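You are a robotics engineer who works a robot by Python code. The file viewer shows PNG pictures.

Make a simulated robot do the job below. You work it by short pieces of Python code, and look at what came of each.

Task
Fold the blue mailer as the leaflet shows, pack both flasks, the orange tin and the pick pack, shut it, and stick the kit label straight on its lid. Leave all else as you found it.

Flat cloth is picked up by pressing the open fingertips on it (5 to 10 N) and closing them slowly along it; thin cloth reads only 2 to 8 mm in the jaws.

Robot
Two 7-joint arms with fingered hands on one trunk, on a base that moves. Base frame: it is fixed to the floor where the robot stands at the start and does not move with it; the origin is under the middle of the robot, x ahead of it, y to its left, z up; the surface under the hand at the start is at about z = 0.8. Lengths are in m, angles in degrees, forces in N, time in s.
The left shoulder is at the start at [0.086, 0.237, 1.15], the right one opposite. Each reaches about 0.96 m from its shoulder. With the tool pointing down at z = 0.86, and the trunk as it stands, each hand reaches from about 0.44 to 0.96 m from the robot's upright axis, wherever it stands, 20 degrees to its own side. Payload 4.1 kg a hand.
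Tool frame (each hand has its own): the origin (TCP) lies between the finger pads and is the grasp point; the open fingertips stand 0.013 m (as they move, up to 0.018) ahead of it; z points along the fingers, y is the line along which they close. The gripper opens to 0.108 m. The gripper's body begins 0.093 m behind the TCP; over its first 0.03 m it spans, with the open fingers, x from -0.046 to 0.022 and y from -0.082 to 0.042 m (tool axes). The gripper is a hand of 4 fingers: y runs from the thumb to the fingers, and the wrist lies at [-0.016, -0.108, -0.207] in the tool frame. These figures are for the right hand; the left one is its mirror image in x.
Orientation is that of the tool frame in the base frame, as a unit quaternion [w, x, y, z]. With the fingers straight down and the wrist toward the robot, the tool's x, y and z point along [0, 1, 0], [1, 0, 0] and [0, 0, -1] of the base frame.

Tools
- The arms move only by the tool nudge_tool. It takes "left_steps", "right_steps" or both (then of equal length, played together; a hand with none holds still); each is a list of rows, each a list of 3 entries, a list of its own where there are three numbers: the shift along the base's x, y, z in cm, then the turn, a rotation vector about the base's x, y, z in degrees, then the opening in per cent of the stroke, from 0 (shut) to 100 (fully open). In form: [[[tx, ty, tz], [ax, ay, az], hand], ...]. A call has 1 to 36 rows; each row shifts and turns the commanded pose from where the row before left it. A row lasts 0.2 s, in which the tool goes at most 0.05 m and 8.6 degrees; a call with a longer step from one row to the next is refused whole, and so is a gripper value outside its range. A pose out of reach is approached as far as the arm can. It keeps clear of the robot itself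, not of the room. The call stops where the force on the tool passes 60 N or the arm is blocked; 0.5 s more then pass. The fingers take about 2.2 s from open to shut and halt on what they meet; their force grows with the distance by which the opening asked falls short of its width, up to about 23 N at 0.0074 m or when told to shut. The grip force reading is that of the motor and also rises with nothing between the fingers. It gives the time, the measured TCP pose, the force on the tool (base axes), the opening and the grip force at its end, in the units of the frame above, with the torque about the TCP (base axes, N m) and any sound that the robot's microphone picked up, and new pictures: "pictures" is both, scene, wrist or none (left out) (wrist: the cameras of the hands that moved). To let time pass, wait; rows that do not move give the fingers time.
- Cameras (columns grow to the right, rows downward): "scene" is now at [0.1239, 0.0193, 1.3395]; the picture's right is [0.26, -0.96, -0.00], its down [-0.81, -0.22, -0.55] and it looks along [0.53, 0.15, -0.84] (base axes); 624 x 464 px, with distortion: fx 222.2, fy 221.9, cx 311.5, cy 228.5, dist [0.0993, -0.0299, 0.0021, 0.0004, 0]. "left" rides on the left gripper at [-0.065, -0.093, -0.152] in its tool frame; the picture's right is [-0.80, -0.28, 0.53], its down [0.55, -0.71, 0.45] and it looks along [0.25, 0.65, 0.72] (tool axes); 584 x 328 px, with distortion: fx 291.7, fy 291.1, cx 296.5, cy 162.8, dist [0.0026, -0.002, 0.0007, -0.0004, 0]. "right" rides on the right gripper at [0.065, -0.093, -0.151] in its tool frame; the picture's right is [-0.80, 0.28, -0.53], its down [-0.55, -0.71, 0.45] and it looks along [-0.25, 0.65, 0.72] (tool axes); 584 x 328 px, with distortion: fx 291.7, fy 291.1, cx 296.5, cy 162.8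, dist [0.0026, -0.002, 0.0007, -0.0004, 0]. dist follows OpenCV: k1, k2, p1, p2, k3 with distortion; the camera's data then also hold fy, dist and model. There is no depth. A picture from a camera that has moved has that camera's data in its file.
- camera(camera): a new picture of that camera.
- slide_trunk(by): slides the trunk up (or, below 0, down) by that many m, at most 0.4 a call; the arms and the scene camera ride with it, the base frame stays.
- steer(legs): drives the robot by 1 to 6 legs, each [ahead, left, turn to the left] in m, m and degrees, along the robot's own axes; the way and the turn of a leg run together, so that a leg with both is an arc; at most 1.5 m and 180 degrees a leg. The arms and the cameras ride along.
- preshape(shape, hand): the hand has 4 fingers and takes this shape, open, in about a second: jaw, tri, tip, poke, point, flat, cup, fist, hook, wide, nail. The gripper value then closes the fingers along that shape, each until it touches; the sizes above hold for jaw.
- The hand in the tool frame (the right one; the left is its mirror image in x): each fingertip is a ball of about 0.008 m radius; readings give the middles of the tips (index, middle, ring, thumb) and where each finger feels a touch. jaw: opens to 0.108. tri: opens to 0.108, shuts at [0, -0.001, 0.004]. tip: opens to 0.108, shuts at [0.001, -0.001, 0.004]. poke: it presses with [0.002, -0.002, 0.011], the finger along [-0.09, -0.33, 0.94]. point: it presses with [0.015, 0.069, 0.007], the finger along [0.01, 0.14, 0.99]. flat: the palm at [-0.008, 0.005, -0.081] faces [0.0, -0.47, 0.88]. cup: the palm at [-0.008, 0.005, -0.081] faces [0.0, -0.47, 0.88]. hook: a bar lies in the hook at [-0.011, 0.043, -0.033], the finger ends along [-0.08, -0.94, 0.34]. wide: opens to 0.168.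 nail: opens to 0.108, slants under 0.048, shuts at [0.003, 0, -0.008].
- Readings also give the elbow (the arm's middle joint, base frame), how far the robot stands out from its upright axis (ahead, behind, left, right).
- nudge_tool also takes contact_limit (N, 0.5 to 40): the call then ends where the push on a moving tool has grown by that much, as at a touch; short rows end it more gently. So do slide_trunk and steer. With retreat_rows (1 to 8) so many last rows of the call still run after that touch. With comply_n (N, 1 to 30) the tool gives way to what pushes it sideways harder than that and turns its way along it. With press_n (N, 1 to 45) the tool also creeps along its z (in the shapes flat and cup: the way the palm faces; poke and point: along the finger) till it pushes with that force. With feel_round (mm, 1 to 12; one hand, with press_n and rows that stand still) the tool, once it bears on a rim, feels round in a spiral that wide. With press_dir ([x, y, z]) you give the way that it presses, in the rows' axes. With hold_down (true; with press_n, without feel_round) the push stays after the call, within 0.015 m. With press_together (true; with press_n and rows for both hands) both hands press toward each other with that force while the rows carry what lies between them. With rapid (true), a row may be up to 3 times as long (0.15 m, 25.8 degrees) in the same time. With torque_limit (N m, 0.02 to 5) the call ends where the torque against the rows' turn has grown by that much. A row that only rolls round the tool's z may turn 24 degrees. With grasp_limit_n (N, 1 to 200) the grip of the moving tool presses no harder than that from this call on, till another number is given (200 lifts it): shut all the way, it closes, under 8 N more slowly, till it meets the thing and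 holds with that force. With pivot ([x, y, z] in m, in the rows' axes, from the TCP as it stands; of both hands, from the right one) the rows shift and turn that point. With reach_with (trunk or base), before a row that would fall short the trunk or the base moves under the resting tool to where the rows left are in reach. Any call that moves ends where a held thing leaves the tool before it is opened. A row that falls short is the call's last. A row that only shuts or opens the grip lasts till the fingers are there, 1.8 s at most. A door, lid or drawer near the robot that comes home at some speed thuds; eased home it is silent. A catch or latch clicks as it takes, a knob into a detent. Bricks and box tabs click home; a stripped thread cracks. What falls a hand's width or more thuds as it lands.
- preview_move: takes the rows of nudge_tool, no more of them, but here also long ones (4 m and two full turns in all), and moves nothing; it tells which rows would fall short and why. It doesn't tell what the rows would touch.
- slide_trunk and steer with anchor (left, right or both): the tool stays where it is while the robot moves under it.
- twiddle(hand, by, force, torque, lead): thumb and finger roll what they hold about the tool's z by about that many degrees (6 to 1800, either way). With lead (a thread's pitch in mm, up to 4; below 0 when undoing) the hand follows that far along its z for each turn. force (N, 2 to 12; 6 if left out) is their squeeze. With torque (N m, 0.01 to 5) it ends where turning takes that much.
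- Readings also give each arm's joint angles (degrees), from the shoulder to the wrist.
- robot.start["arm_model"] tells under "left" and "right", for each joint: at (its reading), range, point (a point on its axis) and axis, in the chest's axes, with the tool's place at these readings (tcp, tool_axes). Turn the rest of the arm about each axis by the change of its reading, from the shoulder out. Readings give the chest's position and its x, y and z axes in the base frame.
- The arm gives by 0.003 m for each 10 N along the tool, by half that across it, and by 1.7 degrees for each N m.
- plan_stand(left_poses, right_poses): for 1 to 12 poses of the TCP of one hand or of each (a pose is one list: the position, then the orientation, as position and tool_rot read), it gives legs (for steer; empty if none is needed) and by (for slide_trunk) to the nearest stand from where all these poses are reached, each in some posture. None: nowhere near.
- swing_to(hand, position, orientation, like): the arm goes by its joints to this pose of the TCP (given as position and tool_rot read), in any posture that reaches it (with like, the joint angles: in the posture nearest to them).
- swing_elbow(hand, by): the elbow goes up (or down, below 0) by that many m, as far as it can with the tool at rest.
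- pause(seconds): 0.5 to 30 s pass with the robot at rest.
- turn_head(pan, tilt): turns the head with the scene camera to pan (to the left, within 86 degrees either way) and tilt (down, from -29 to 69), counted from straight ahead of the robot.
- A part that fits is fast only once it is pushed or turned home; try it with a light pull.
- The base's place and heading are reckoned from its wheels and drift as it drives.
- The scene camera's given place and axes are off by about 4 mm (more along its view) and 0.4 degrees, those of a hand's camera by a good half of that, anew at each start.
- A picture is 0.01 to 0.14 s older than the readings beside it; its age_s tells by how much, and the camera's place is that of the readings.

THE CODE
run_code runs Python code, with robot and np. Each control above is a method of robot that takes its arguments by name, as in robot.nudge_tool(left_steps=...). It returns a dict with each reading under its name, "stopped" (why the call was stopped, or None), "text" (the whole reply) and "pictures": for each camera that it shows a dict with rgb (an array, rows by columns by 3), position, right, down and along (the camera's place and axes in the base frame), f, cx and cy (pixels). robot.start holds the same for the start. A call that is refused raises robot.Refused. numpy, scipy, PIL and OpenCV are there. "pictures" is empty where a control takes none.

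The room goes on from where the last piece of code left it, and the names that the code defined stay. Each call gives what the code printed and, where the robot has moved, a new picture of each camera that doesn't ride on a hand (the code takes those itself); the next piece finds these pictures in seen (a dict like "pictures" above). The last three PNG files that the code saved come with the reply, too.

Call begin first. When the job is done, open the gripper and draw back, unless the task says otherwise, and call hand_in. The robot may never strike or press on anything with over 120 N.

Request:
begin()

```text
The code runs in /workdir/runs/start0.
time: 0.0
left_position: [0.6005, 0.3072, 1.0576]
left_tool_rot: [-0.002, 0.707, 0.707, -0.001]
left_contact_force: [0.9, 0.3, -0.7]
left_torque: [0.02, 0.0, -0.02]
left_opening: 0.1076
left_grip_force: 0.1
left_shape: jaw
left_fingertips: [[-0.0094, 0.0616, 0.004], [0.0098, 0.0616, 0.0044], [0.0282, 0.0618, 0.0], [0.0071, -0.0607, 0.0024]]
left_joint angles: [46.9, 60.8, -18.4, 127.9, 59.2, -103.1, 54.7]
left_elbow: [0.3136, 0.5317, 1.0616]
right_position: [0.5417, -0.1484, 1.0668]
right_tool_rot: [0.0, 0.707, 0.707, 0.0]
right_contact_force: [0.1, -0.5, -0.1]
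right_torque: [0.0, -0.02, -0.02]
right_opening: 0.1076
right_grip_force: 0.0
right_shape: jaw
right_fingertips: [[0.0097, 0.0619, 0.0041], [-0.0109, 0.0624, 0.0033], [-0.0277, 0.0621, 0.0004], [-0.0063, -0.0617, 0.002]]
right_joint angles: [78.2, 61.5, -45.3, 119.2, -110.7, 97.7, -111.4]
right_elbow: [0.3782, -0.4841, 1.1982]
trunk travel left (down, up): [-0.65, 0.29]
robot x, y, heading: [0.0009, -0.0014, -0.1]
stands out: [0.683, 0.289, 0.616, 0.561]
chest position: [0.0044, 0.0003, 1.143]
chest axes: [[1.0, 0.0, -0.004], [0.0, 1.0, -0.0004], [0.004, 0.0004, 1.0]]
head pan, tilt: [15.3, 56.6]
at 0 s; pictures: scene
```

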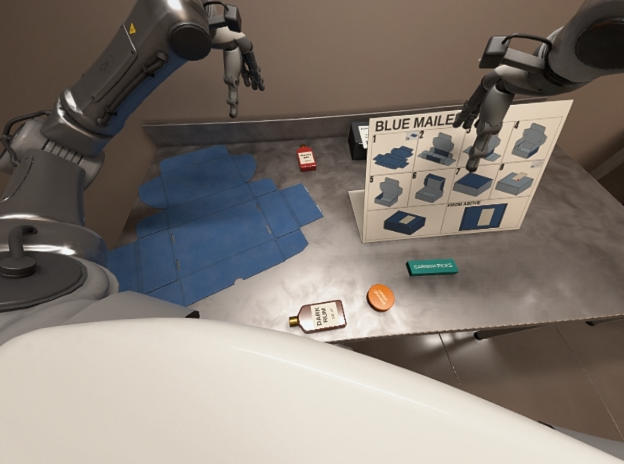

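```python
from PIL import Image
import json
print(robot.start.keys())
print(robot.start['arm_model'])
def save(p,name,scale=1):
    im=Image.fromarray(p['rgb'])
    if scale!=1: im=im.resize((int(im.width*scale),int(im.height*scale)),Image.LANCZOS)
    im.save(name)
for c in ['scene','left','right']:
    r=robot.camera(camera=c)
    p=r['pictures'][c]
    print({k:v for k,v in p.items() if k!='rgb'})
    save(p,c+'.png',2)
```

```text
dict_keys(['stopped', 'text', 'time', 'left_position', 'left_tool_rot', 'left_contact_force', 'left_torque', 'left_opening', 'left_grip_force', 'left_shape', 'left_fingertips', 'left_joint angles', 'left_elbow', 'right_position', 'right_tool_rot', 'right_contact_force', 'right_torque', 'right_opening', 'right_grip_force', 'right_shape', 'right_fingertips', 'right_joint angles', 'right_elbow', 'trunk travel left (down, up)', 'robot x, y, heading', 'stands out', 'chest position', 'chest axes', 'head pan, tilt', 'pictures', 'arm_model'])
{'left': {'at': [46.91, 60.82, -18.43, 127.91, 59.2, -103.15, 54.68], 'range': [[-66.0, 170.0], [-23.0, 147.0], [-147.0, 147.0], [2.0, 144.0], [-164.0, 164.0], [-115.0, 115.0], [-172.0, 172.0]], 'point': [[0.0654, 0.1652, 0.0006], [0.0813, 0.2367, 0.0073], [0.1421, 0.3292, -0.0232], [0.3095, 0.5331, -0.0802], [0.371, 0.4619, -0.0228], [0.4829, 0.3213, 0.1267], [0.5163, 0.3214, 0.083]], 'axis': [[0.0012, -0.9552, -0.2959], [0.6803, -0.2161, 0.7003], [-0.5296, -0.8055, 0.2659], [0.2655, -0.4552, -0.8499], [-0.3102, 0.7943, -0.5224], [-0.6481, -0.5787, -0.495], [-0.6067, -0.0005, 0.7949]], 'slides': [False, False, False, False, False, False, False], 'tcp': [0.5924, 0.3052, -0.0795], 'tool_axes': [[-0.0008, 1.0, 0.0], [1.0, 0.0008, 0.0062], [0.0062, 0.0, -1.0]]}, 'right': {'at': [78.16, 61.45, -45.33, 119.24, -110.7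, 97.7, -111.42], 'range': [[-66.0, 170.0], [-23.0, 147.0], [-147.0, 147.0], [2.0, 144.0], [-164.0, 164.0], [-115.0, 115.0], [-172.0, 172.0]], 'point': [[0.0654, -0.1661, 0.0005], [0.0866, -0.2346, 0.0171], [0.1671, -0.3162, 0.0249], [0.3747, -0.4858, 0.0563], [0.4255, -0.3977, 0.099], [0.4235, -0.1668, 0.1354], [0.4569, -0.1668, 0.0917]], 'axis': [[-0.0012, -0.9555, 0.2951], [-0.2014, -0.2888, -0.936], [0.7006, -0.7102, 0.0684], [-0.338, -0.246, 0.9084], [0.2061, 0.9225, 0.3264], [-0.7395, 0.3653, -0.5654], [0.6075, 0.0001, -0.7944]], 'slides': [False, False, False, False, False, False, False], 'tcp': [0.5332, -0.1506, -0.0708], 'tool_axes': [[0.0, 1.0, 0.0001], [1.0, 0.0, 0.0071], [0.0071, 0.0001, -1.0]]}}
{'position': array([0.1239, 0.0193, 1.3395]), 'right': array([ 2.645e-01, -9.644e-01, -6.000e-04]), 'down': array([-0.8073, -0.2211, -0.5471]), 'along': array([ 0.5275,  0.1452, -0.837 ]), 'f': 222.2, 'cx': 311.5, 'cy': 228.5, 'fy': 221.9, 'dist': array([ 0.0993, -0.0299,  0.0021,  0.0004,  0.    ]), 'model': 'radial', 'age_s': 0.04}
{'position': array([0.5084, 0.2416, 1.2099]), 'right': array([-0.2839, -0.7982, -0.5314]), 'down': array([-0.7074,  0.5485, -0.446 ]), 'along': array([ 0.6474,  0.2493, -0.7202]), 'f': 291.7, 'cx': 296.5, 'cy': 162.8, 'fy': 291.1, 'dist': array([ 0.0026, -0.002 ,  0.0007, -0.0004,  0.    ]), 'model': 'radial', 'age_s': 0.016}
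{'position': array([ 0.4468, -0.0849,  1.2196]), 'right': array([ 0.2836, -0.7978,  0.532 ]), 'down': array([-0.7054, -0.5494, -0.4479]), 'along': array([ 0.6496, -0.2482, -0.7186]), 'f': 291.7, 'cx': 296.5, 'cy': 162.8, 'fy': 291.1, 'dist': array([ 0.0026, -0.002 ,  0.0007, -0.0004,  0.    ]), 'model': 'radial', 'age_s': 0.035}
at 0 s; pictures: scene.png, left.png, right.png
```

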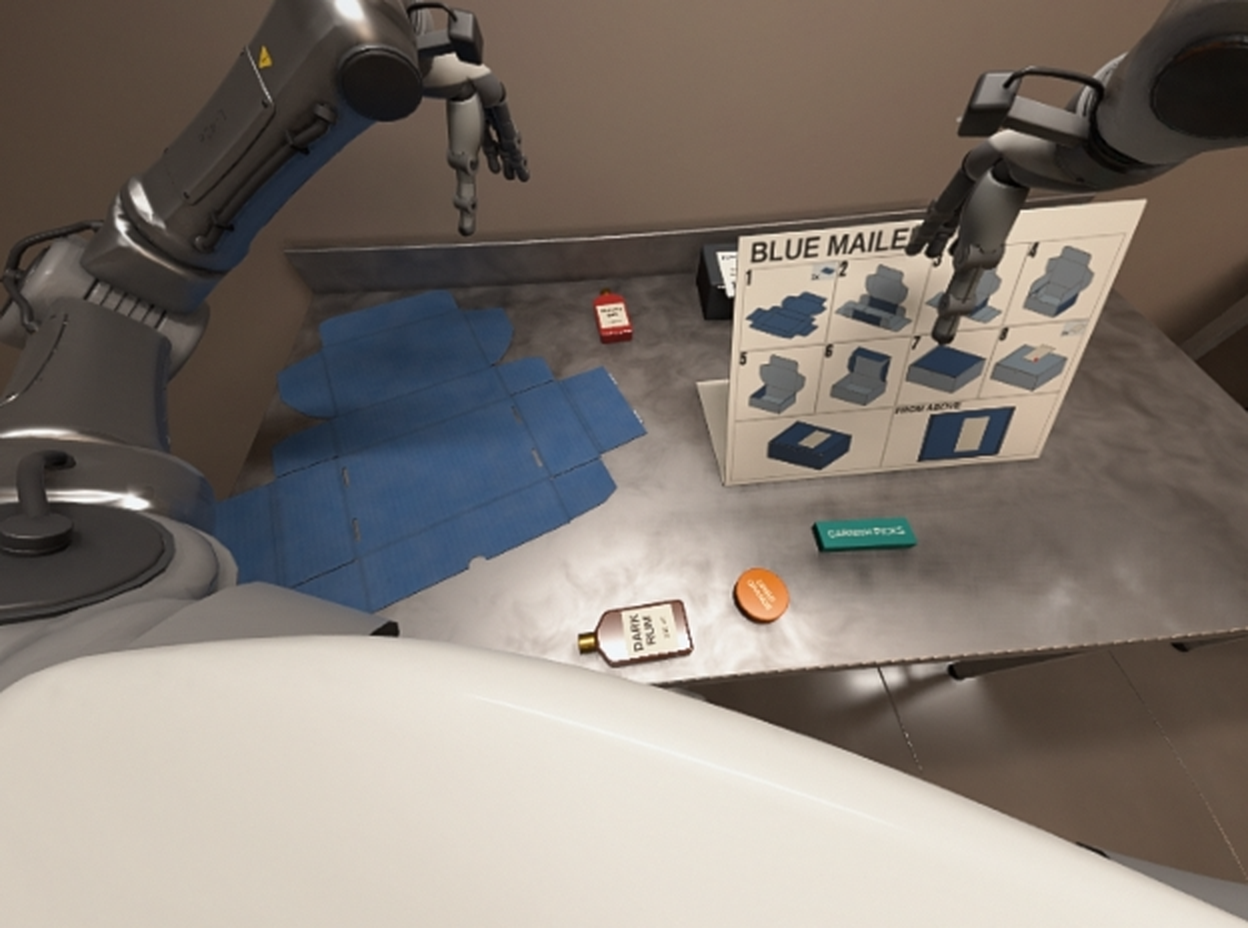

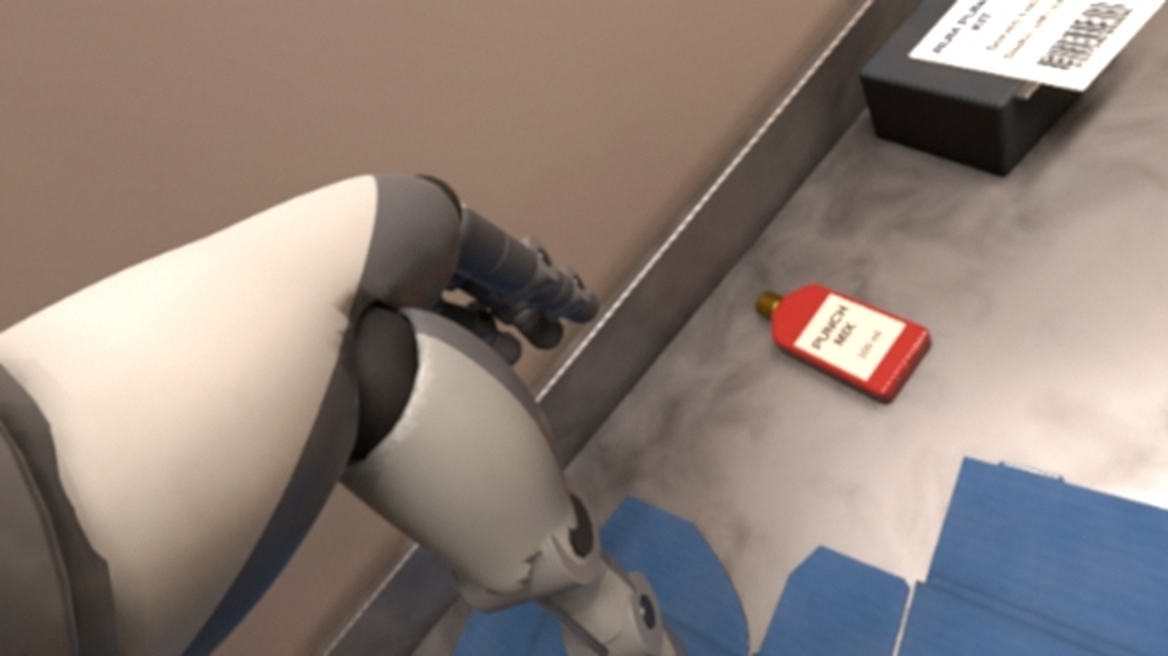

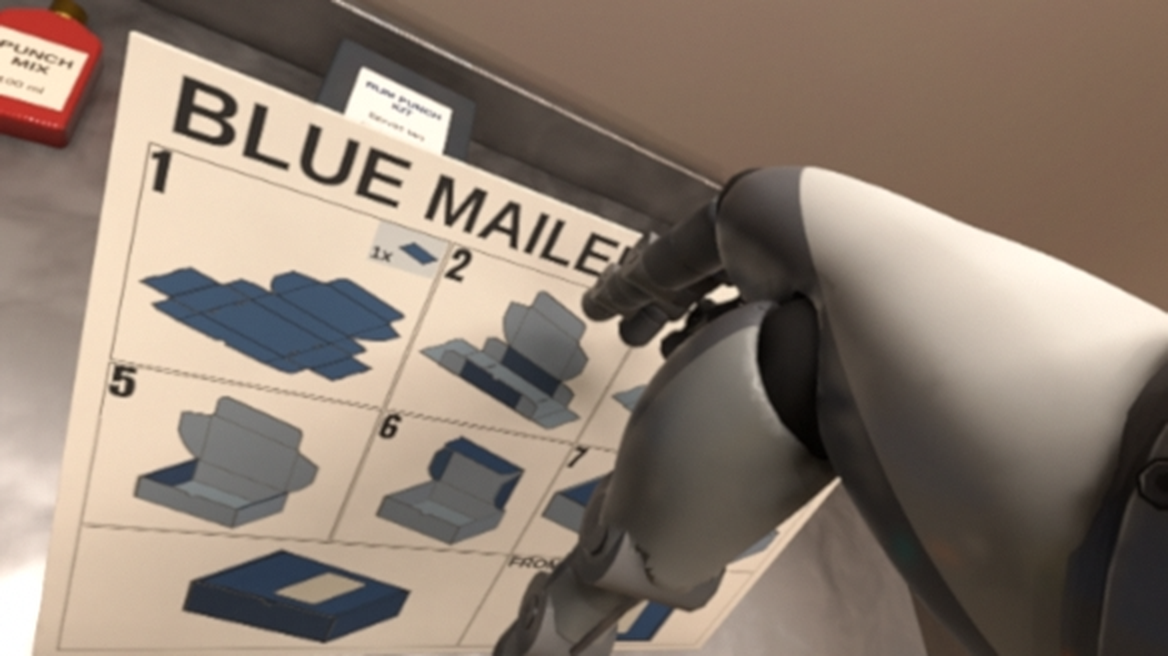

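```python
import cv2
from scipy.spatial.transform import Rotation as Rot
np.set_printoptions(precision=4,suppress=True,linewidth=160)
S={'r':robot.start}
def q2R(q): return Rot.from_quat([q[1],q[2],q[3],q[0]])
def R2q(R):
    q=R.as_quat(); return [q[3],q[0],q[1],q[2]]
def upd(r):
    if 'left_position' in r: S['r']=r
    return r
def pose(h):
    r=S['r']; return np.array(r[h+'_position']),q2R(r[h+'_tool_rot'])
OP={'left':100,'right':100}
def brief(r,hs=('left','right')):
    s='t=%.1f stopped=%s'%(r['time'],r['stopped'])
    for h in hs:
        s+='\n %s p=%s q=%s F=%s T=%s op=%.4f gf=%.1f'%(h,r[h+'_position'],r[h+'_tool_rot'],r[h+'_contact_force'],r[h+'_torque'],r[h+'_opening'],r[h+'_grip_force'])
    for k in r:
        if 'sound' in k or 'touch' in k or 'hear' in k: s+='\n %s: %s'%(k,r[k])
    print(s)
def rows_to(p0,R0,p1,R1,op0,op1,step=0.04,astep=8.0,n=None):
    d=np.array(p1)-p0; rv=(R1*R0.inv()).as_rotvec(degrees=True)
    if n is None: n=int(max(1,np.ceil(np.linalg.norm(d)/step),np.ceil(np.linalg.norm(rv)/astep)))
    return [[list(map(float,d/n*100)),list(map(float,rv/n)),float(op1)] for i in range(n)]
def ray(p,u,v):
    K=np.array([[p['f'],0,p['cx']],[0,p.get('fy',p['f']),p['cy']],[0,0,1]])
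    x=cv2.undistortPointsIter(np.array([[[u,v]]],float),K,np.array(p['dist'],float),None,None,(3,100,1e-9))[0,0]
    d=x[0]*np.array(p['right'])+x[1]*np.array(p['down'])+np.array(p['along'])
    return np.array(p['position']),d/np.linalg.norm(d)
def onz(p,u,v,z):
    o,d=ray(p,u,v); return o+d*(z-o[2])/d[2]
def proj(p,P):
    P=np.atleast_2d(np.array(P,float))-np.array(p['position'])
    c=np.stack([P@p['right'],P@p['down'],P@p['along']],1)
    x=c[:,0]/c[:,2];y=c[:,1]/c[:,2]
    k1,k2,p1,p2,k3=p['dist']; r2=x*x+y*y
    f=1+k1*r2+k2*r2*r2+k3*r2**3
    xd=x*f+2*p1*x*y+p2*(r2+2*x*x); yd=y*f+p1*(r2+2*y*y)+2*p2*x*y
    out=np.stack([xd*p['f']+p['cx'],yd*p.get('fy',p['f'])+p['cy']],1)
    out[(c[:,2]<=0.01)|(r2>4)]=-1e4
    return out
def tri(obs):
    A=np.zeros((3,3));b=np.zeros(3);L=[]
    for p,u,v in obs:
        o,d=ray(p,u,v);M=np.eye(3)-np.outer(d,d);A+=M;b+=M@o;L.append((o,M))
    X=np.linalg.solve(A,b)
    return X,[round(float(np.linalg.norm(M@(X-o))),4) for o,M in L]
def cam(c):
    r=robot.camera(camera=c); return r['pictures'][c]
def ortho(p,x0,x1,y0,y1,z,res=0.001,grid=0.05):
    xs=np.arange(x1,x0,-res); ys=np.arange(y1,y0,-res)
    X,Y=np.meshgrid(xs,ys,indexing='ij')
    uv=proj(p,np.stack([X.ravel(),Y.ravel(),np.full(X.size,z)],1)).astype(np.float32)
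    im=cv2.remap(p['rgb'],uv[:,0].reshape(X.shape),uv[:,1].reshape(X.shape),cv2.INTER_CUBIC)
    im=np.ascontiguousarray(im)
    if grid:
        for x in np.arange(np.ceil(x0/grid)*grid,x1,grid):
            r=int(round((x1-x)/res)); 
            cv2.putText(im,'%.2f'%x,(2,r-2),0,0.4,(255,255,0),1)
            for y in np.arange(np.ceil(y0/grid)*grid,y1,grid):
                c=int(round((y1-y)/res)); cv2.drawMarker(im,(c,r),(255,255,0),cv2.MARKER_CROSS,5,1)
        for y in np.arange(np.ceil(y0/grid)*grid,y1,grid):
            c=int(round((y1-y)/res)); cv2.putText(im,'%.2f'%y,(c-14,12),0,0.4,(255,255,0),1)
    return im
def crop(p,u0,v0,u1,v1,name,scale=4):
    im=Image.fromarray(p['rgb']).crop((u0,v0,u1,v1)); im=im.resize((im.width*scale,im.height*scale),Image.LANCZOS); im.save(name)
def go(h,p=None,R=None,op=None,step=0.04,astep=8.0,n=None,quiet=False,**kw):
    p0,R0=pose(h)
    if p is None:p=p0
    if R is None:R=R0
    if op is None: op=OP[h]
    rows=rows_to(p0,R0,np.array(p,float),R,OP[h],op,step,astep,n); OP[h]=op
    for i in range(0,len(rows),36):
        r=upd(robot.nudge_tool(**{h+'_steps':rows[i:i+36]},**kw))
        if r['stopped']: break
    if not quiet: brief(r,(h,))
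    return r
RD=q2R([0,0.70711,0.70711,0])
def Rz(a): return Rot.from_euler('z',a,degrees=True)
def Ry(a): return Rot.from_euler('y',a,degrees=True)
def Rx(a): return Rot.from_euler('x',a,degrees=True)
r=go('right',[0.45,-0.33,1.08],RD)
print(r['text'])
pr=cam('right'); save(pr,'right.png',2)
ps=cam('scene'); crop(ps,340,80,600,260,'leaf.png',4)
```

```text
t=2.3 stopped=None
 right p=[0.4469, -0.3312, 1.0829] q=[0.0, 0.707, 0.707, 0.0] F=[-0.6, 0.6, 0.0] T=[-0.01, 0.03, 0.02] op=0.1076 gf=0.0
time: 2.3
left_position: [0.6007, 0.3054, 1.0583]
left_tool_rot: [-0.002, 0.707, 0.707, -0.001]
left_contact_force: [-0.1, 1.5, 0.5]
left_torque: [0.0, -0.01, 0.04]
left_opening: 0.1076
left_grip_force: 0.0
left_shape: jaw
left_fingertips: [[-0.0094, 0.0616, 0.004], [0.0098, 0.0616, 0.0044], [0.0282, 0.0618, 0.0], [0.0071, -0.0607, 0.0024]]
left_joint angles: [47.0, 60.7, -18.5, 127.6, 59.2, -103.1, 54.5]
left_elbow: [0.313, 0.5358, 1.0623]
right_position: [0.4469, -0.3312, 1.0829]
right_tool_rot: [0.0, 0.707, 0.707, 0.0]
right_contact_force: [-0.6, 0.6, 0.0]
right_torque: [-0.01, 0.03, 0.02]
right_opening: 0.1076
right_grip_force: 0.0
right_shape: jaw
right_fingertips: [[0.0097, 0.0619, 0.0041], [-0.0109, 0.0624, 0.0033], [-0.0277, 0.0621, 0.0004], [-0.0063, -0.0617, 0.002]]
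right_joint angles: [53.5, 106.4, -31.2, 129.0, -89.9, 69.5, -132.1]
right_elbow: [0.1184, -0.6005, 1.2736]
right joints allow a turn about the tool's z of: [320.0, -20.0]
trunk travel left (down, up): [-0.65, 0.29]
robot x, y, heading: [0.0009, -0.0014, -0.1]
stands out: [0.683, 0.289, 0.615, 0.681]
chest position: [0.0027, -0.0006, 1.1438]
chest axes: [[1.0, -0.0001, -0.003], [0.0001, 1.0, 0.0002], [0.003, -0.0002, 1.0]]
head pan, tilt: [15.3, 56.6]
at 2 s; pictures: scene, right.png, leaf.png
```

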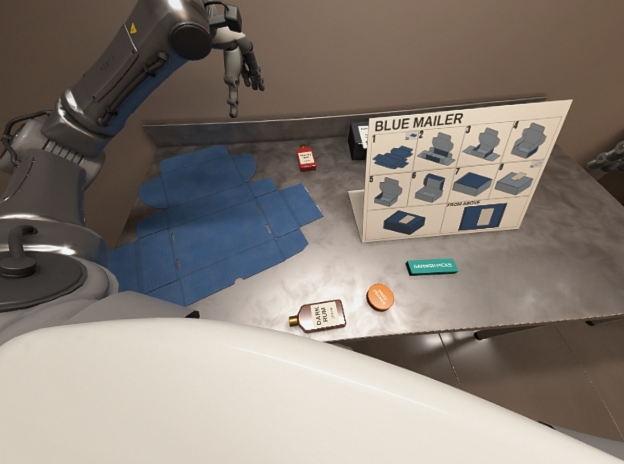

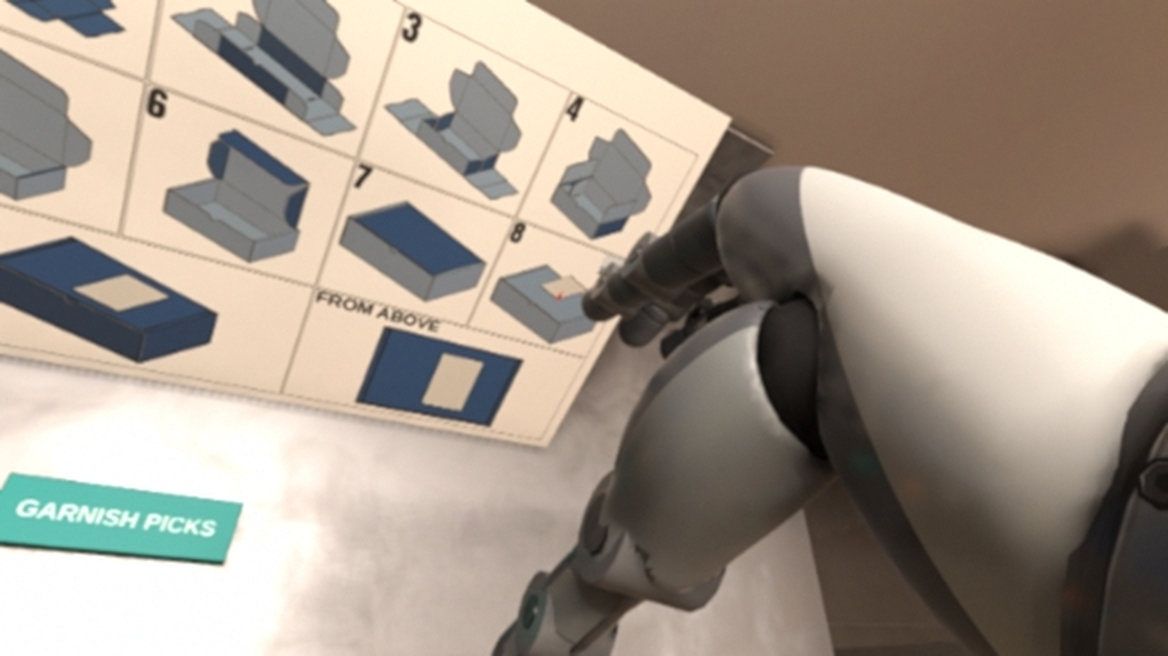

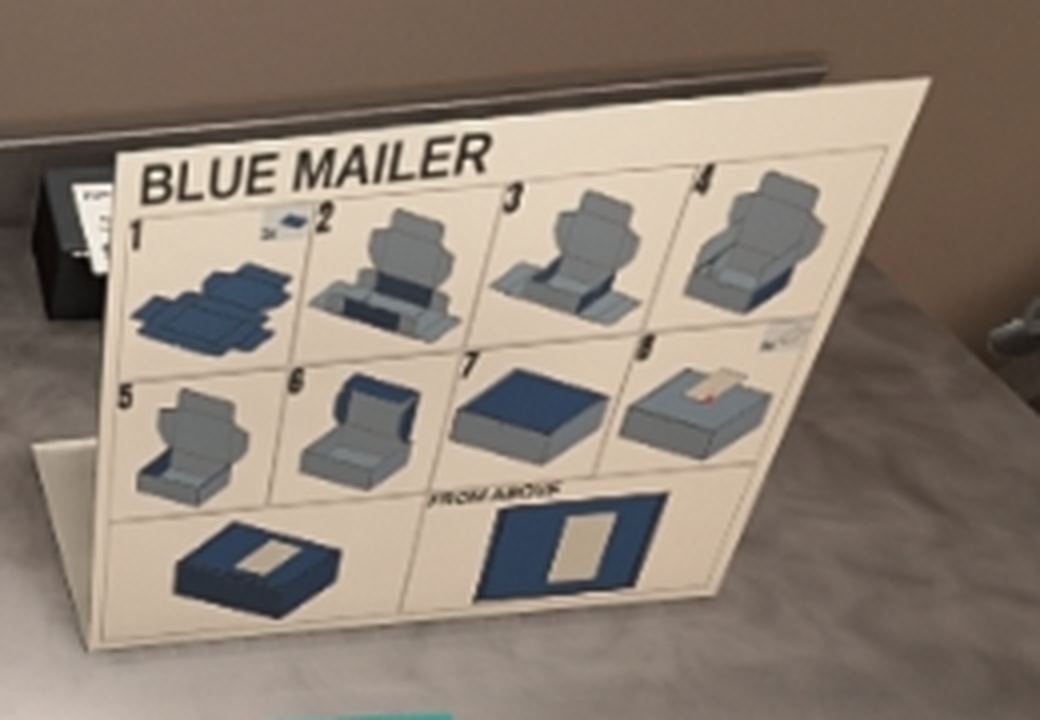

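```python
print(onz(ps,362,242,0.8),onz(ps,519,229,0.8))
print(tri([(ps,572,99),(pr,365,59)]), tri([(ps,519,229),(pr,273,223)]))
im=ortho(ps,0.2,1.2,-0.6,0.9,0.8,res=0.00125,grid=0.1); Image.fromarray(im).save('top.png')
```

```text
[ 0.4572 -0.0347  0.8   ] [ 0.6127 -0.4352  0.8   ]
(array([ 0.7257, -0.3592,  1.0735]), [0.0059, 0.0059]) (array([ 0.58  , -0.4068,  0.8344]), [0.0015, 0.0015])
at 2 s; pictures: top.png
```

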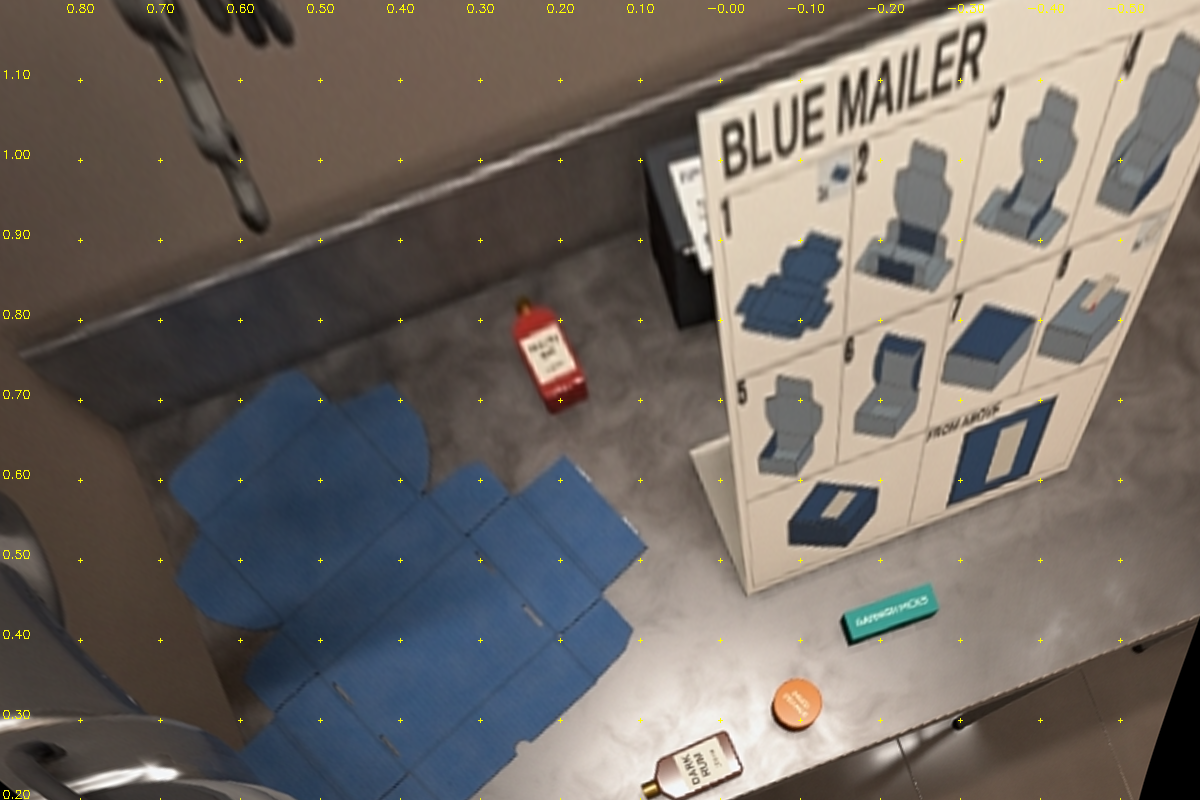

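```python
CAM={'right':(np.array([0.065,-0.093,-0.151]),np.array([[-0.80,0.28,-0.53],[-0.55,-0.71,0.45],[-0.25,0.65,0.72]])),
     'left':(np.array([-0.065,-0.093,-0.152]),np.array([[-0.80,-0.28,0.53],[0.55,-0.71,0.45],[0.25,0.65,0.72]]))}
pics=[]
R1=Rz(21)*Ry(-25)*RD
r=go('right',[0.47,-0.33,1.08],R1); p1=cam('right'); save(p1,'r1.png',2)
r=go('right',[0.44,-0.22,1.08],R1); p2=cam('right'); save(p2,'r2.png',2)
```

```text
t=3.9 stopped=None
 right p=[0.4698, -0.3291, 1.0783] q=[0.125, 0.554, 0.804, 0.178] F=[0.3, -0.4, -0.6] T=[0.03, -0.04, 0.0] op=0.1076 gf=0.0
t=5.8 stopped=None
 right p=[0.4451, -0.2303, 1.0795] q=[0.119, 0.552, 0.806, 0.178] F=[0.6, 0.4, 0.1] T=[-0.03, 0.0, -0.01] op=0.1076 gf=0.1
at 6 s; pictures: scene, r1.png, r2.png
```

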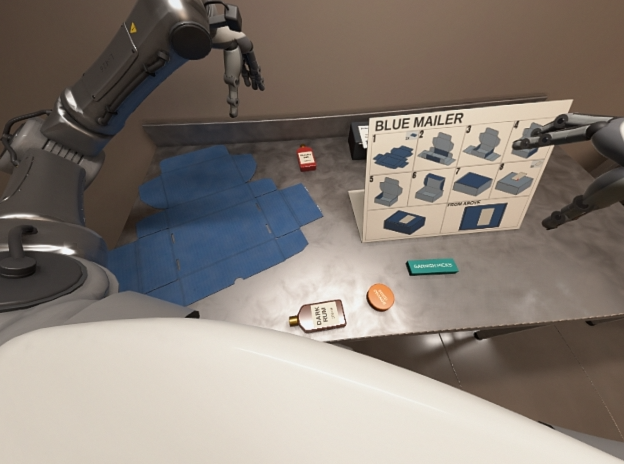

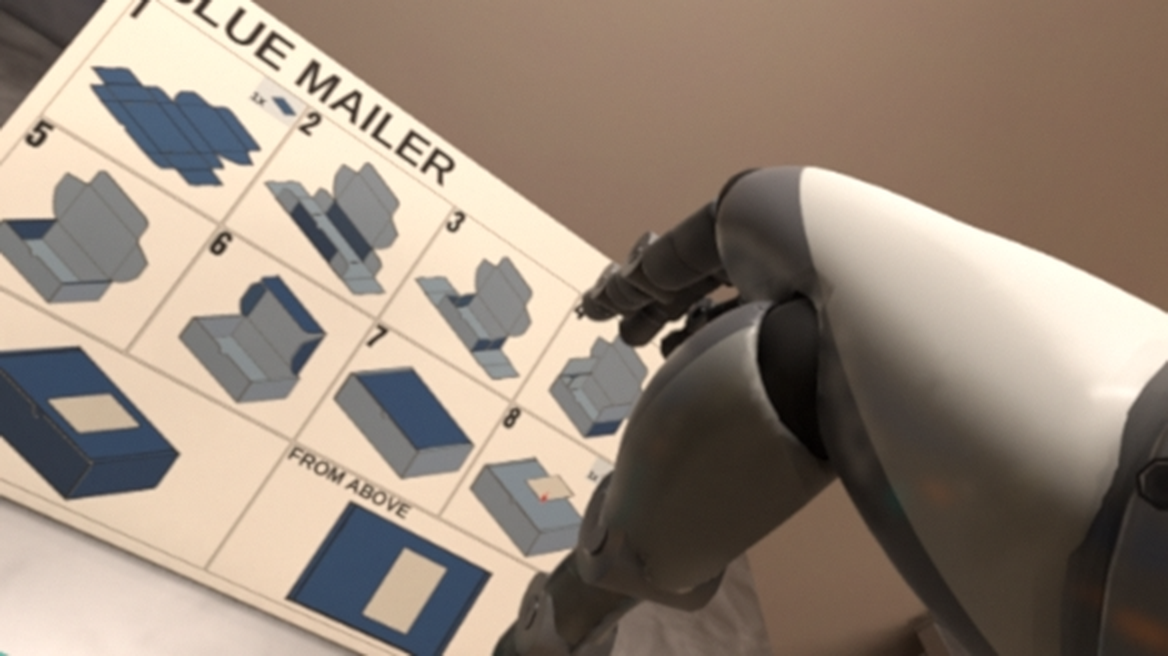

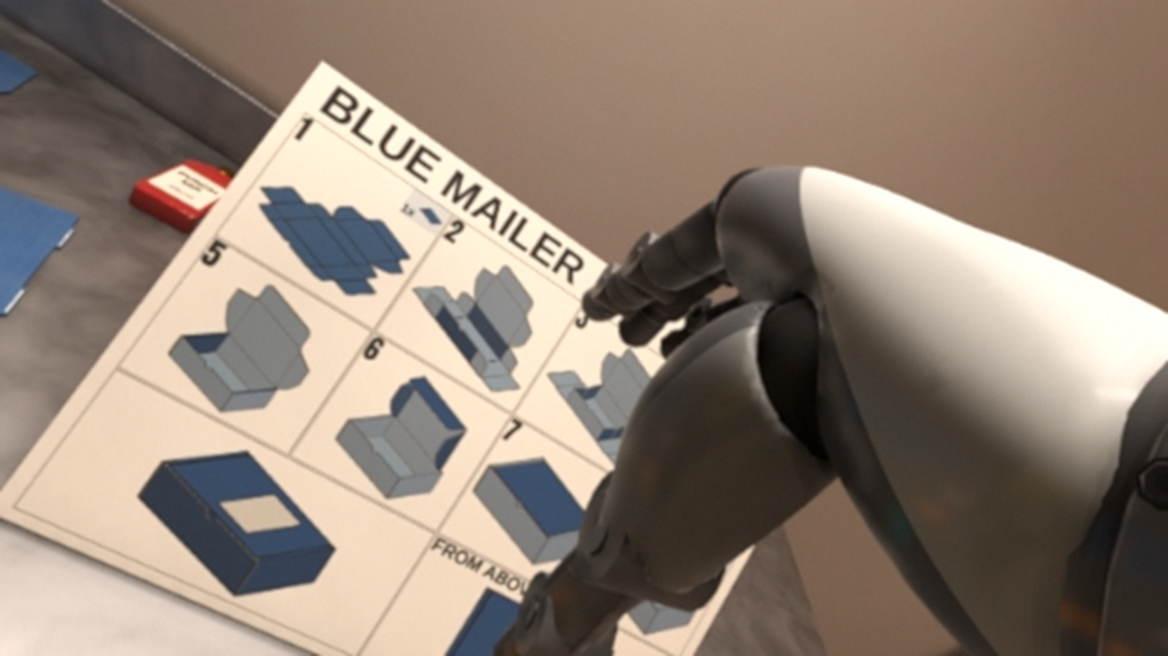

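```python
TL,e=tri([(ps,369,118),(p2,161,30.5)]);print(TL,e)
a,e=tri([(p1,146,219),(p2,218.5,264.5),(pr,158.5,143)]);print(a,e)
b,e=tri([(p1,111,111),(p2,187,165)]);print(b,e)
c,e=tri([(p1,103,284),(pr,141,196)]);print(c,e)
BR,e=tri([(ps,519,229),(pr,273,223)]);print(BR)
pts=np.array([TL,a,b,c,BR]); m=pts.mean(0); n=np.linalg.svd(pts-m)[2][2]; n*=-np.sign(n[0]); print(n,(pts-m)@n)
ex=np.cross([0,0,1],n); ex/=np.linalg.norm(ex); ey=np.cross(ex,n); print(ex,ey)
def rect(p,O,ex,ey,w,h,res):
    U,V=np.meshgrid(np.arange(0,w,res),np.arange(0,h,res))
    P=O+U.reshape(-1,1)*ex+V.reshape(-1,1)*ey
    uv=proj(p,P).astype(np.float32)
    return cv2.remap(p['rgb'],uv[:,0].reshape(U.shape),uv[:,1].reshape(U.shape),cv2.INTER_CUBIC)
LO=TL-((TL-m)@n)*n
Image.fromarray(rect(p1,LO,ex,ey,0.42,0.30,0.00033)).save('r1.png')
Image.fromarray(rect(pr,LO,ex,ey,0.42,0.30,0.00033)).save('r2.png')
```

```text
[0.5811 0.024  1.0684] [0.0058, 0.0058]
[ 0.5613 -0.2063  0.8874] [0.0008, 0.0009, 0.0006]
[ 0.5665 -0.0963  0.9611] [0.0001, 0.0001]
[ 0.5238 -0.2223  0.8063] [0.0004, 0.0004]
[ 0.58   -0.4068  0.8344]
[-0.8958 -0.2088  0.3923] [ 0.002  -0.0032 -0.0019  0.0019  0.0012]
[ 0.227  -0.9739  0.    ] [-0.3821 -0.0891 -0.9198]
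at 6 s; pictures: r1.png, r2.png
```

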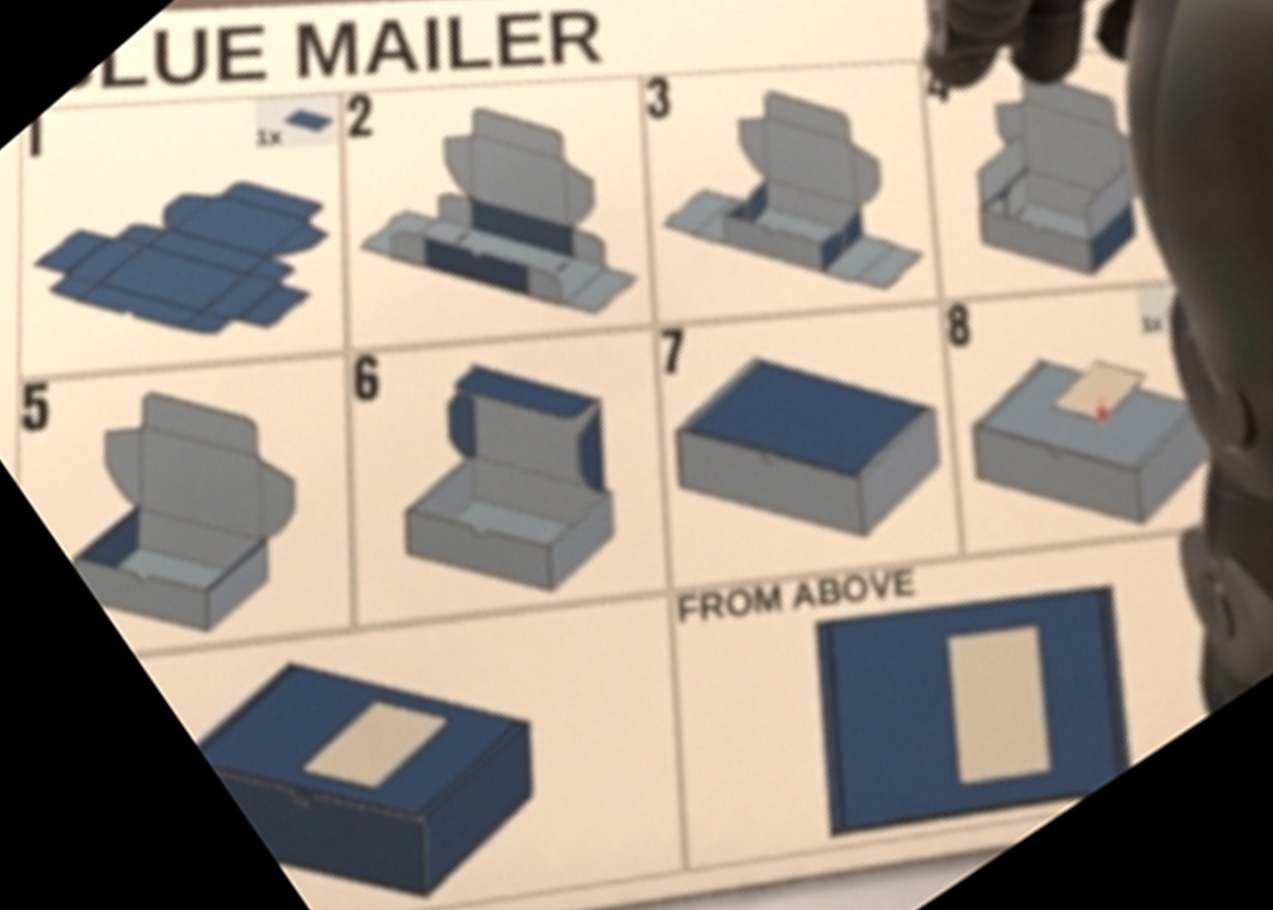

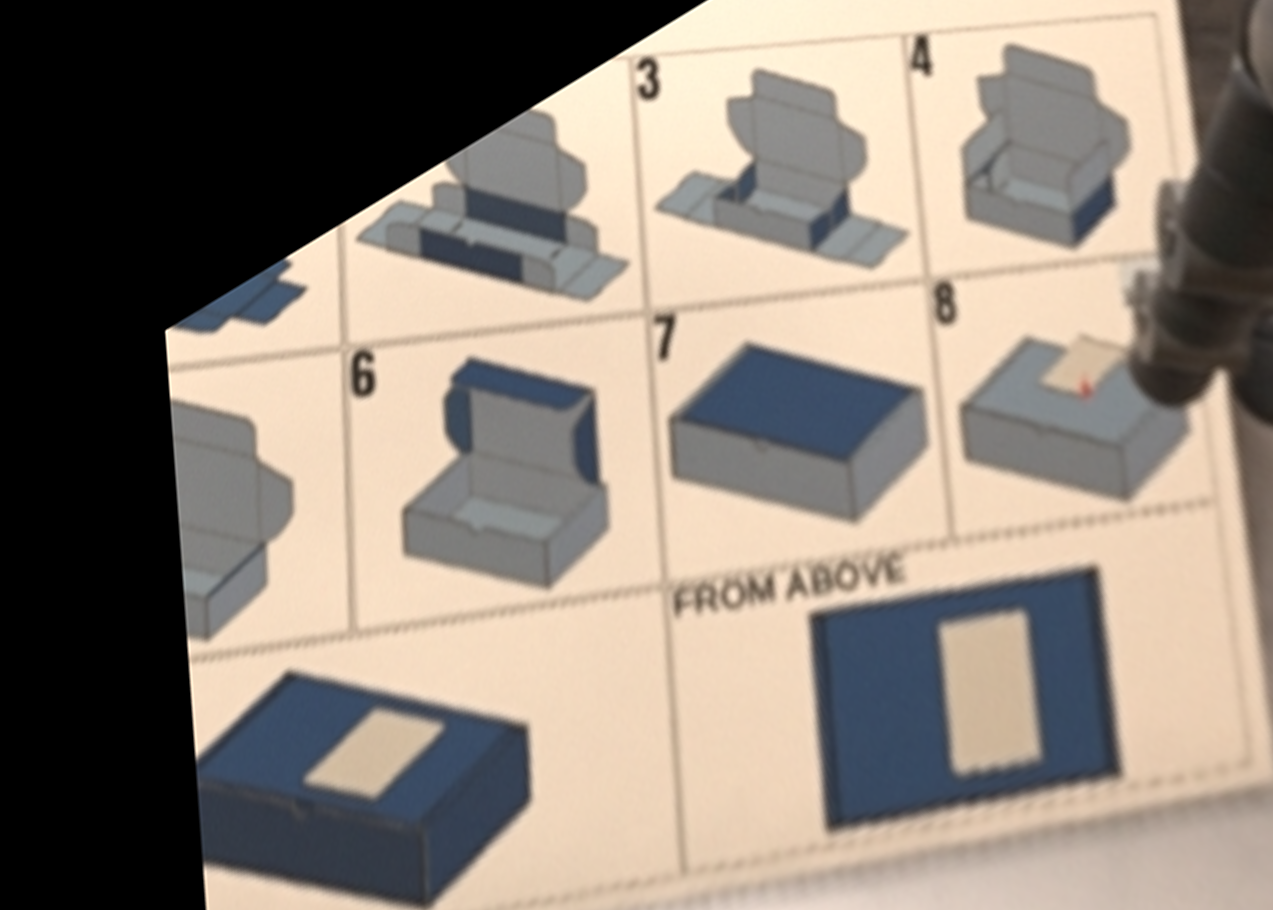

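```python
r=go('right',[0.42,-0.28,1.12],RD)
ims=[]
for pan,tilt in [(80,50),(-80,50),(45,45)]:
    r=upd(robot.turn_head(pan=pan,tilt=tilt)); p=r['pictures']['scene']; ims.append(p)
Image.fromarray(np.hstack([ims[0]['rgb'],ims[1]['rgb']])).save('a.png')
save(ims[2],'b.png',2)
```

```text
t=7.9 stopped=None
 right p=[0.4215, -0.2797, 1.1203] q=[0.001, 0.707, 0.707, 0.002] F=[0.0, -0.8, 0.5] T=[-0.03, -0.02, 0.0] op=0.1076 gf=0.1
at 15 s; pictures: scene, a.png, b.png
```

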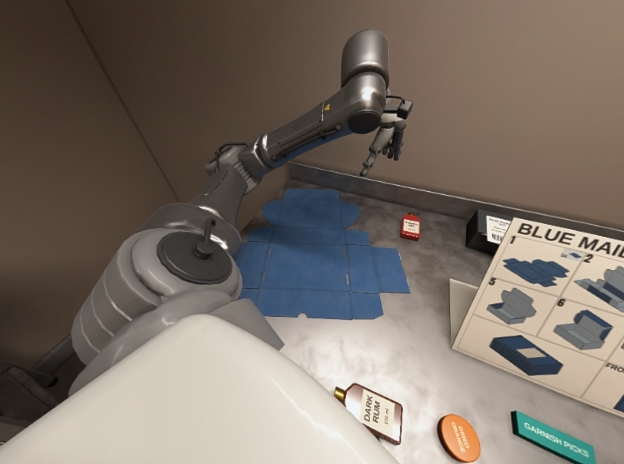

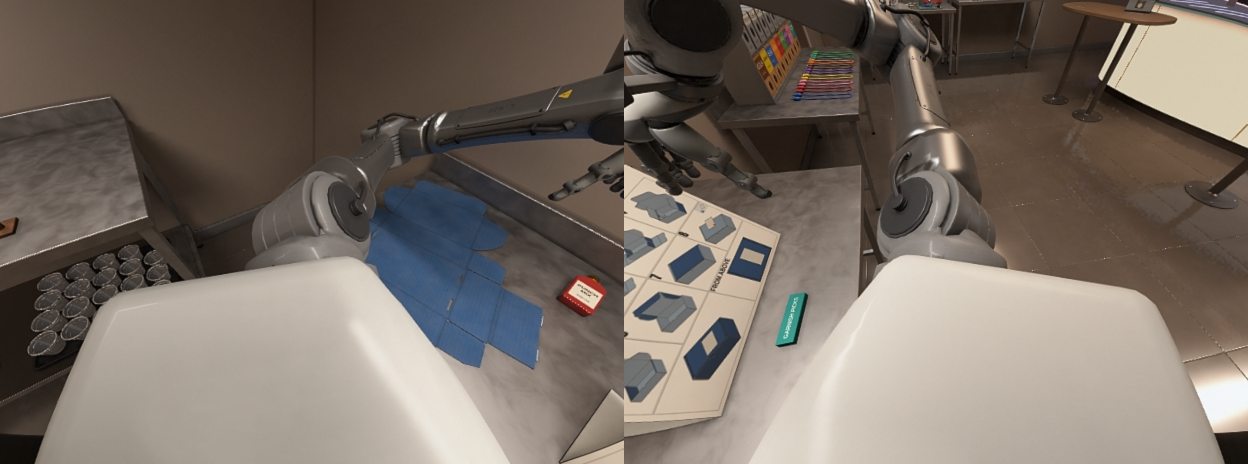

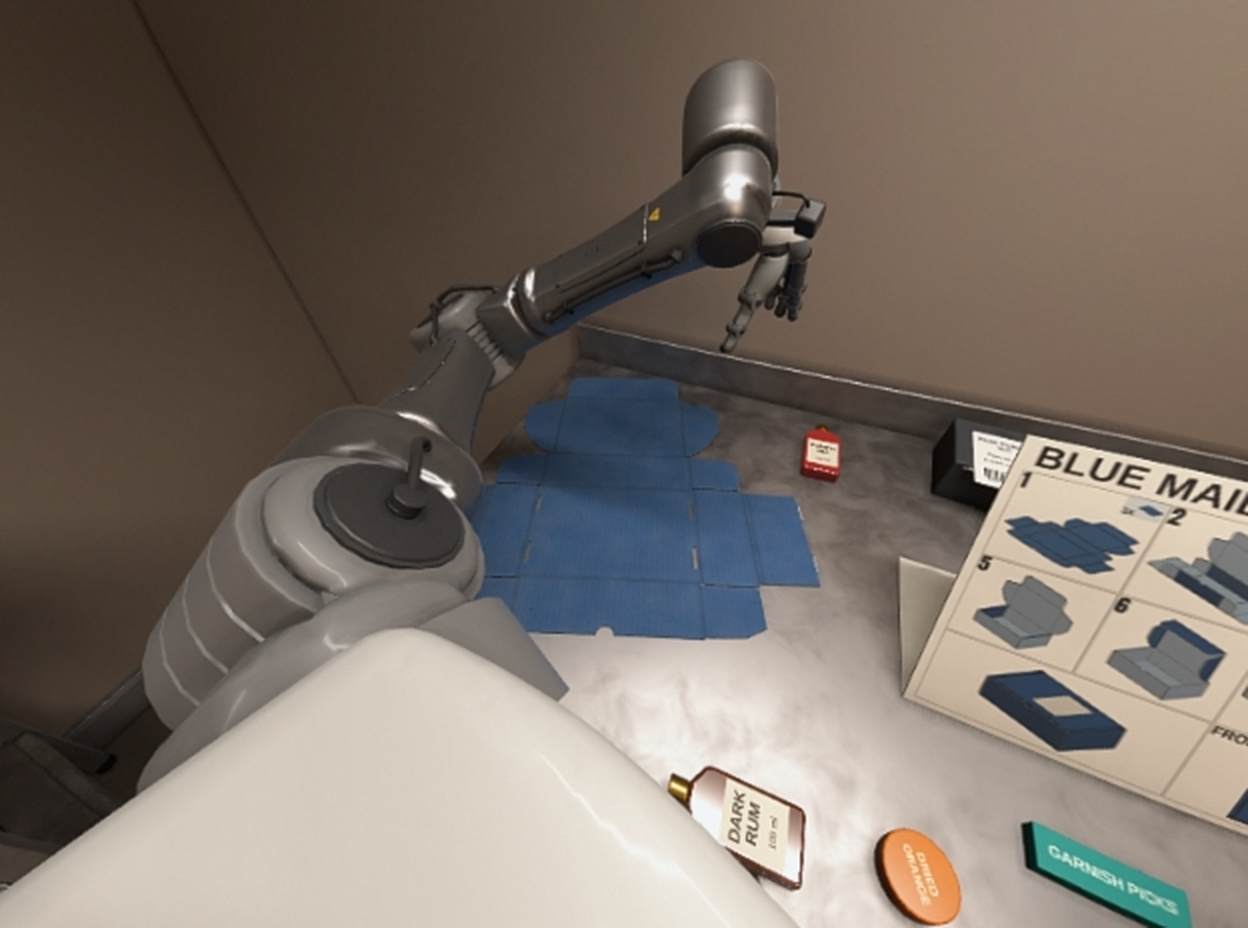

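```python
a=ortho(ims[0],-0.9,1.0,-0.2,1.8,0.8,res=0.003,grid=0.2); b=ortho(ims[0],-0.9,1.0,-0.2,1.8,0.0,res=0.003,grid=0.2)
Image.fromarray(np.hstack([a,b])).save('a.png')
for uv in [(197,229),(258,208),(315,209)]: print(onz(ims[0],*uv,0.0))
```

```text
[-0.615   1.3453  0.    ]
[-0.1508  1.4996  0.    ]
[0.327  1.4027 0.    ]
at 15 s; pictures: a.png
```

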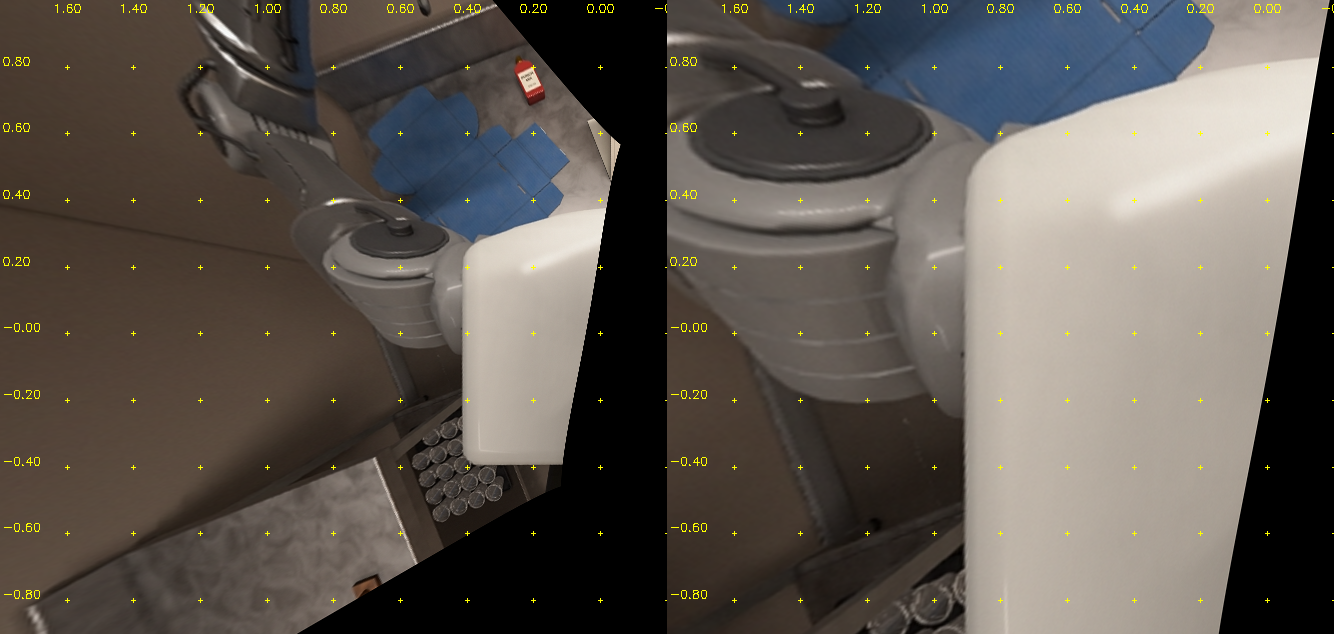

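```python
r=go('left',[0.55,0.28,1.12],RD,quiet=True)
r=upd(robot.steer(legs=[[-0.12,-0.05,0],[0,0,41]])); print(r['text'])
r=upd(robot.turn_head(pan=0,tilt=50))
ps=cam('scene'); save(ps,'a.png',2)
```

```text
time: 20.0
left_position: [0.097, 0.5265, 1.1203]
left_tool_rot: [0.001, 0.406, 0.914, 0.001]
left_contact_force: [0.5, 0.0, 0.0]
left_torque: [0.02, -0.01, 0.01]
left_opening: 0.1076
left_grip_force: 0.0
left_shape: jaw
left_fingertips: [[-0.0094, 0.0616, 0.004], [0.0098, 0.0616, 0.0044], [0.0282, 0.0618, 0.0], [0.0071, -0.0607, 0.0024]]
left_joint angles: [58.7, 74.3, -25.3, 135.5, 74.3, -99.0, 67.0]
left_elbow: [-0.2834, 0.5607, 1.1617]
right_position: [0.3775, 0.023, 1.1194]
right_tool_rot: [-0.001, 0.406, 0.914, 0.0]
right_contact_force: [0.4, -0.2, 0.1]
right_torque: [-0.01, -0.02, -0.01]
right_opening: 0.1076
right_grip_force: 0.1
right_shape: jaw
right_fingertips: [[0.0097, 0.0619, 0.0041], [-0.0109, 0.0624, 0.0033], [-0.0277, 0.0621, 0.0004], [-0.0063, -0.0617, 0.002]]
right_joint angles: [56.8, 89.1, -14.5, 132.4, -90.5, 94.8, -121.5]
right_elbow: [0.4366, -0.3515, 1.2167]
trunk travel left (down, up): [-0.652, 0.288]
robot x, y, heading: [-0.1267, -0.0511, 42.0]
stands out: [0.631, 0.289, 0.637, 0.668]
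chest position: [-0.1202, -0.0491, 1.1449]
chest axes: [[0.7426, 0.6698, -0.003], [-0.6698, 0.7426, 0.0005], [0.0026, 0.0017, 1.0]]
head pan, tilt: [44.9, 44.9]
at 22 s; pictures: scene, a.png
```

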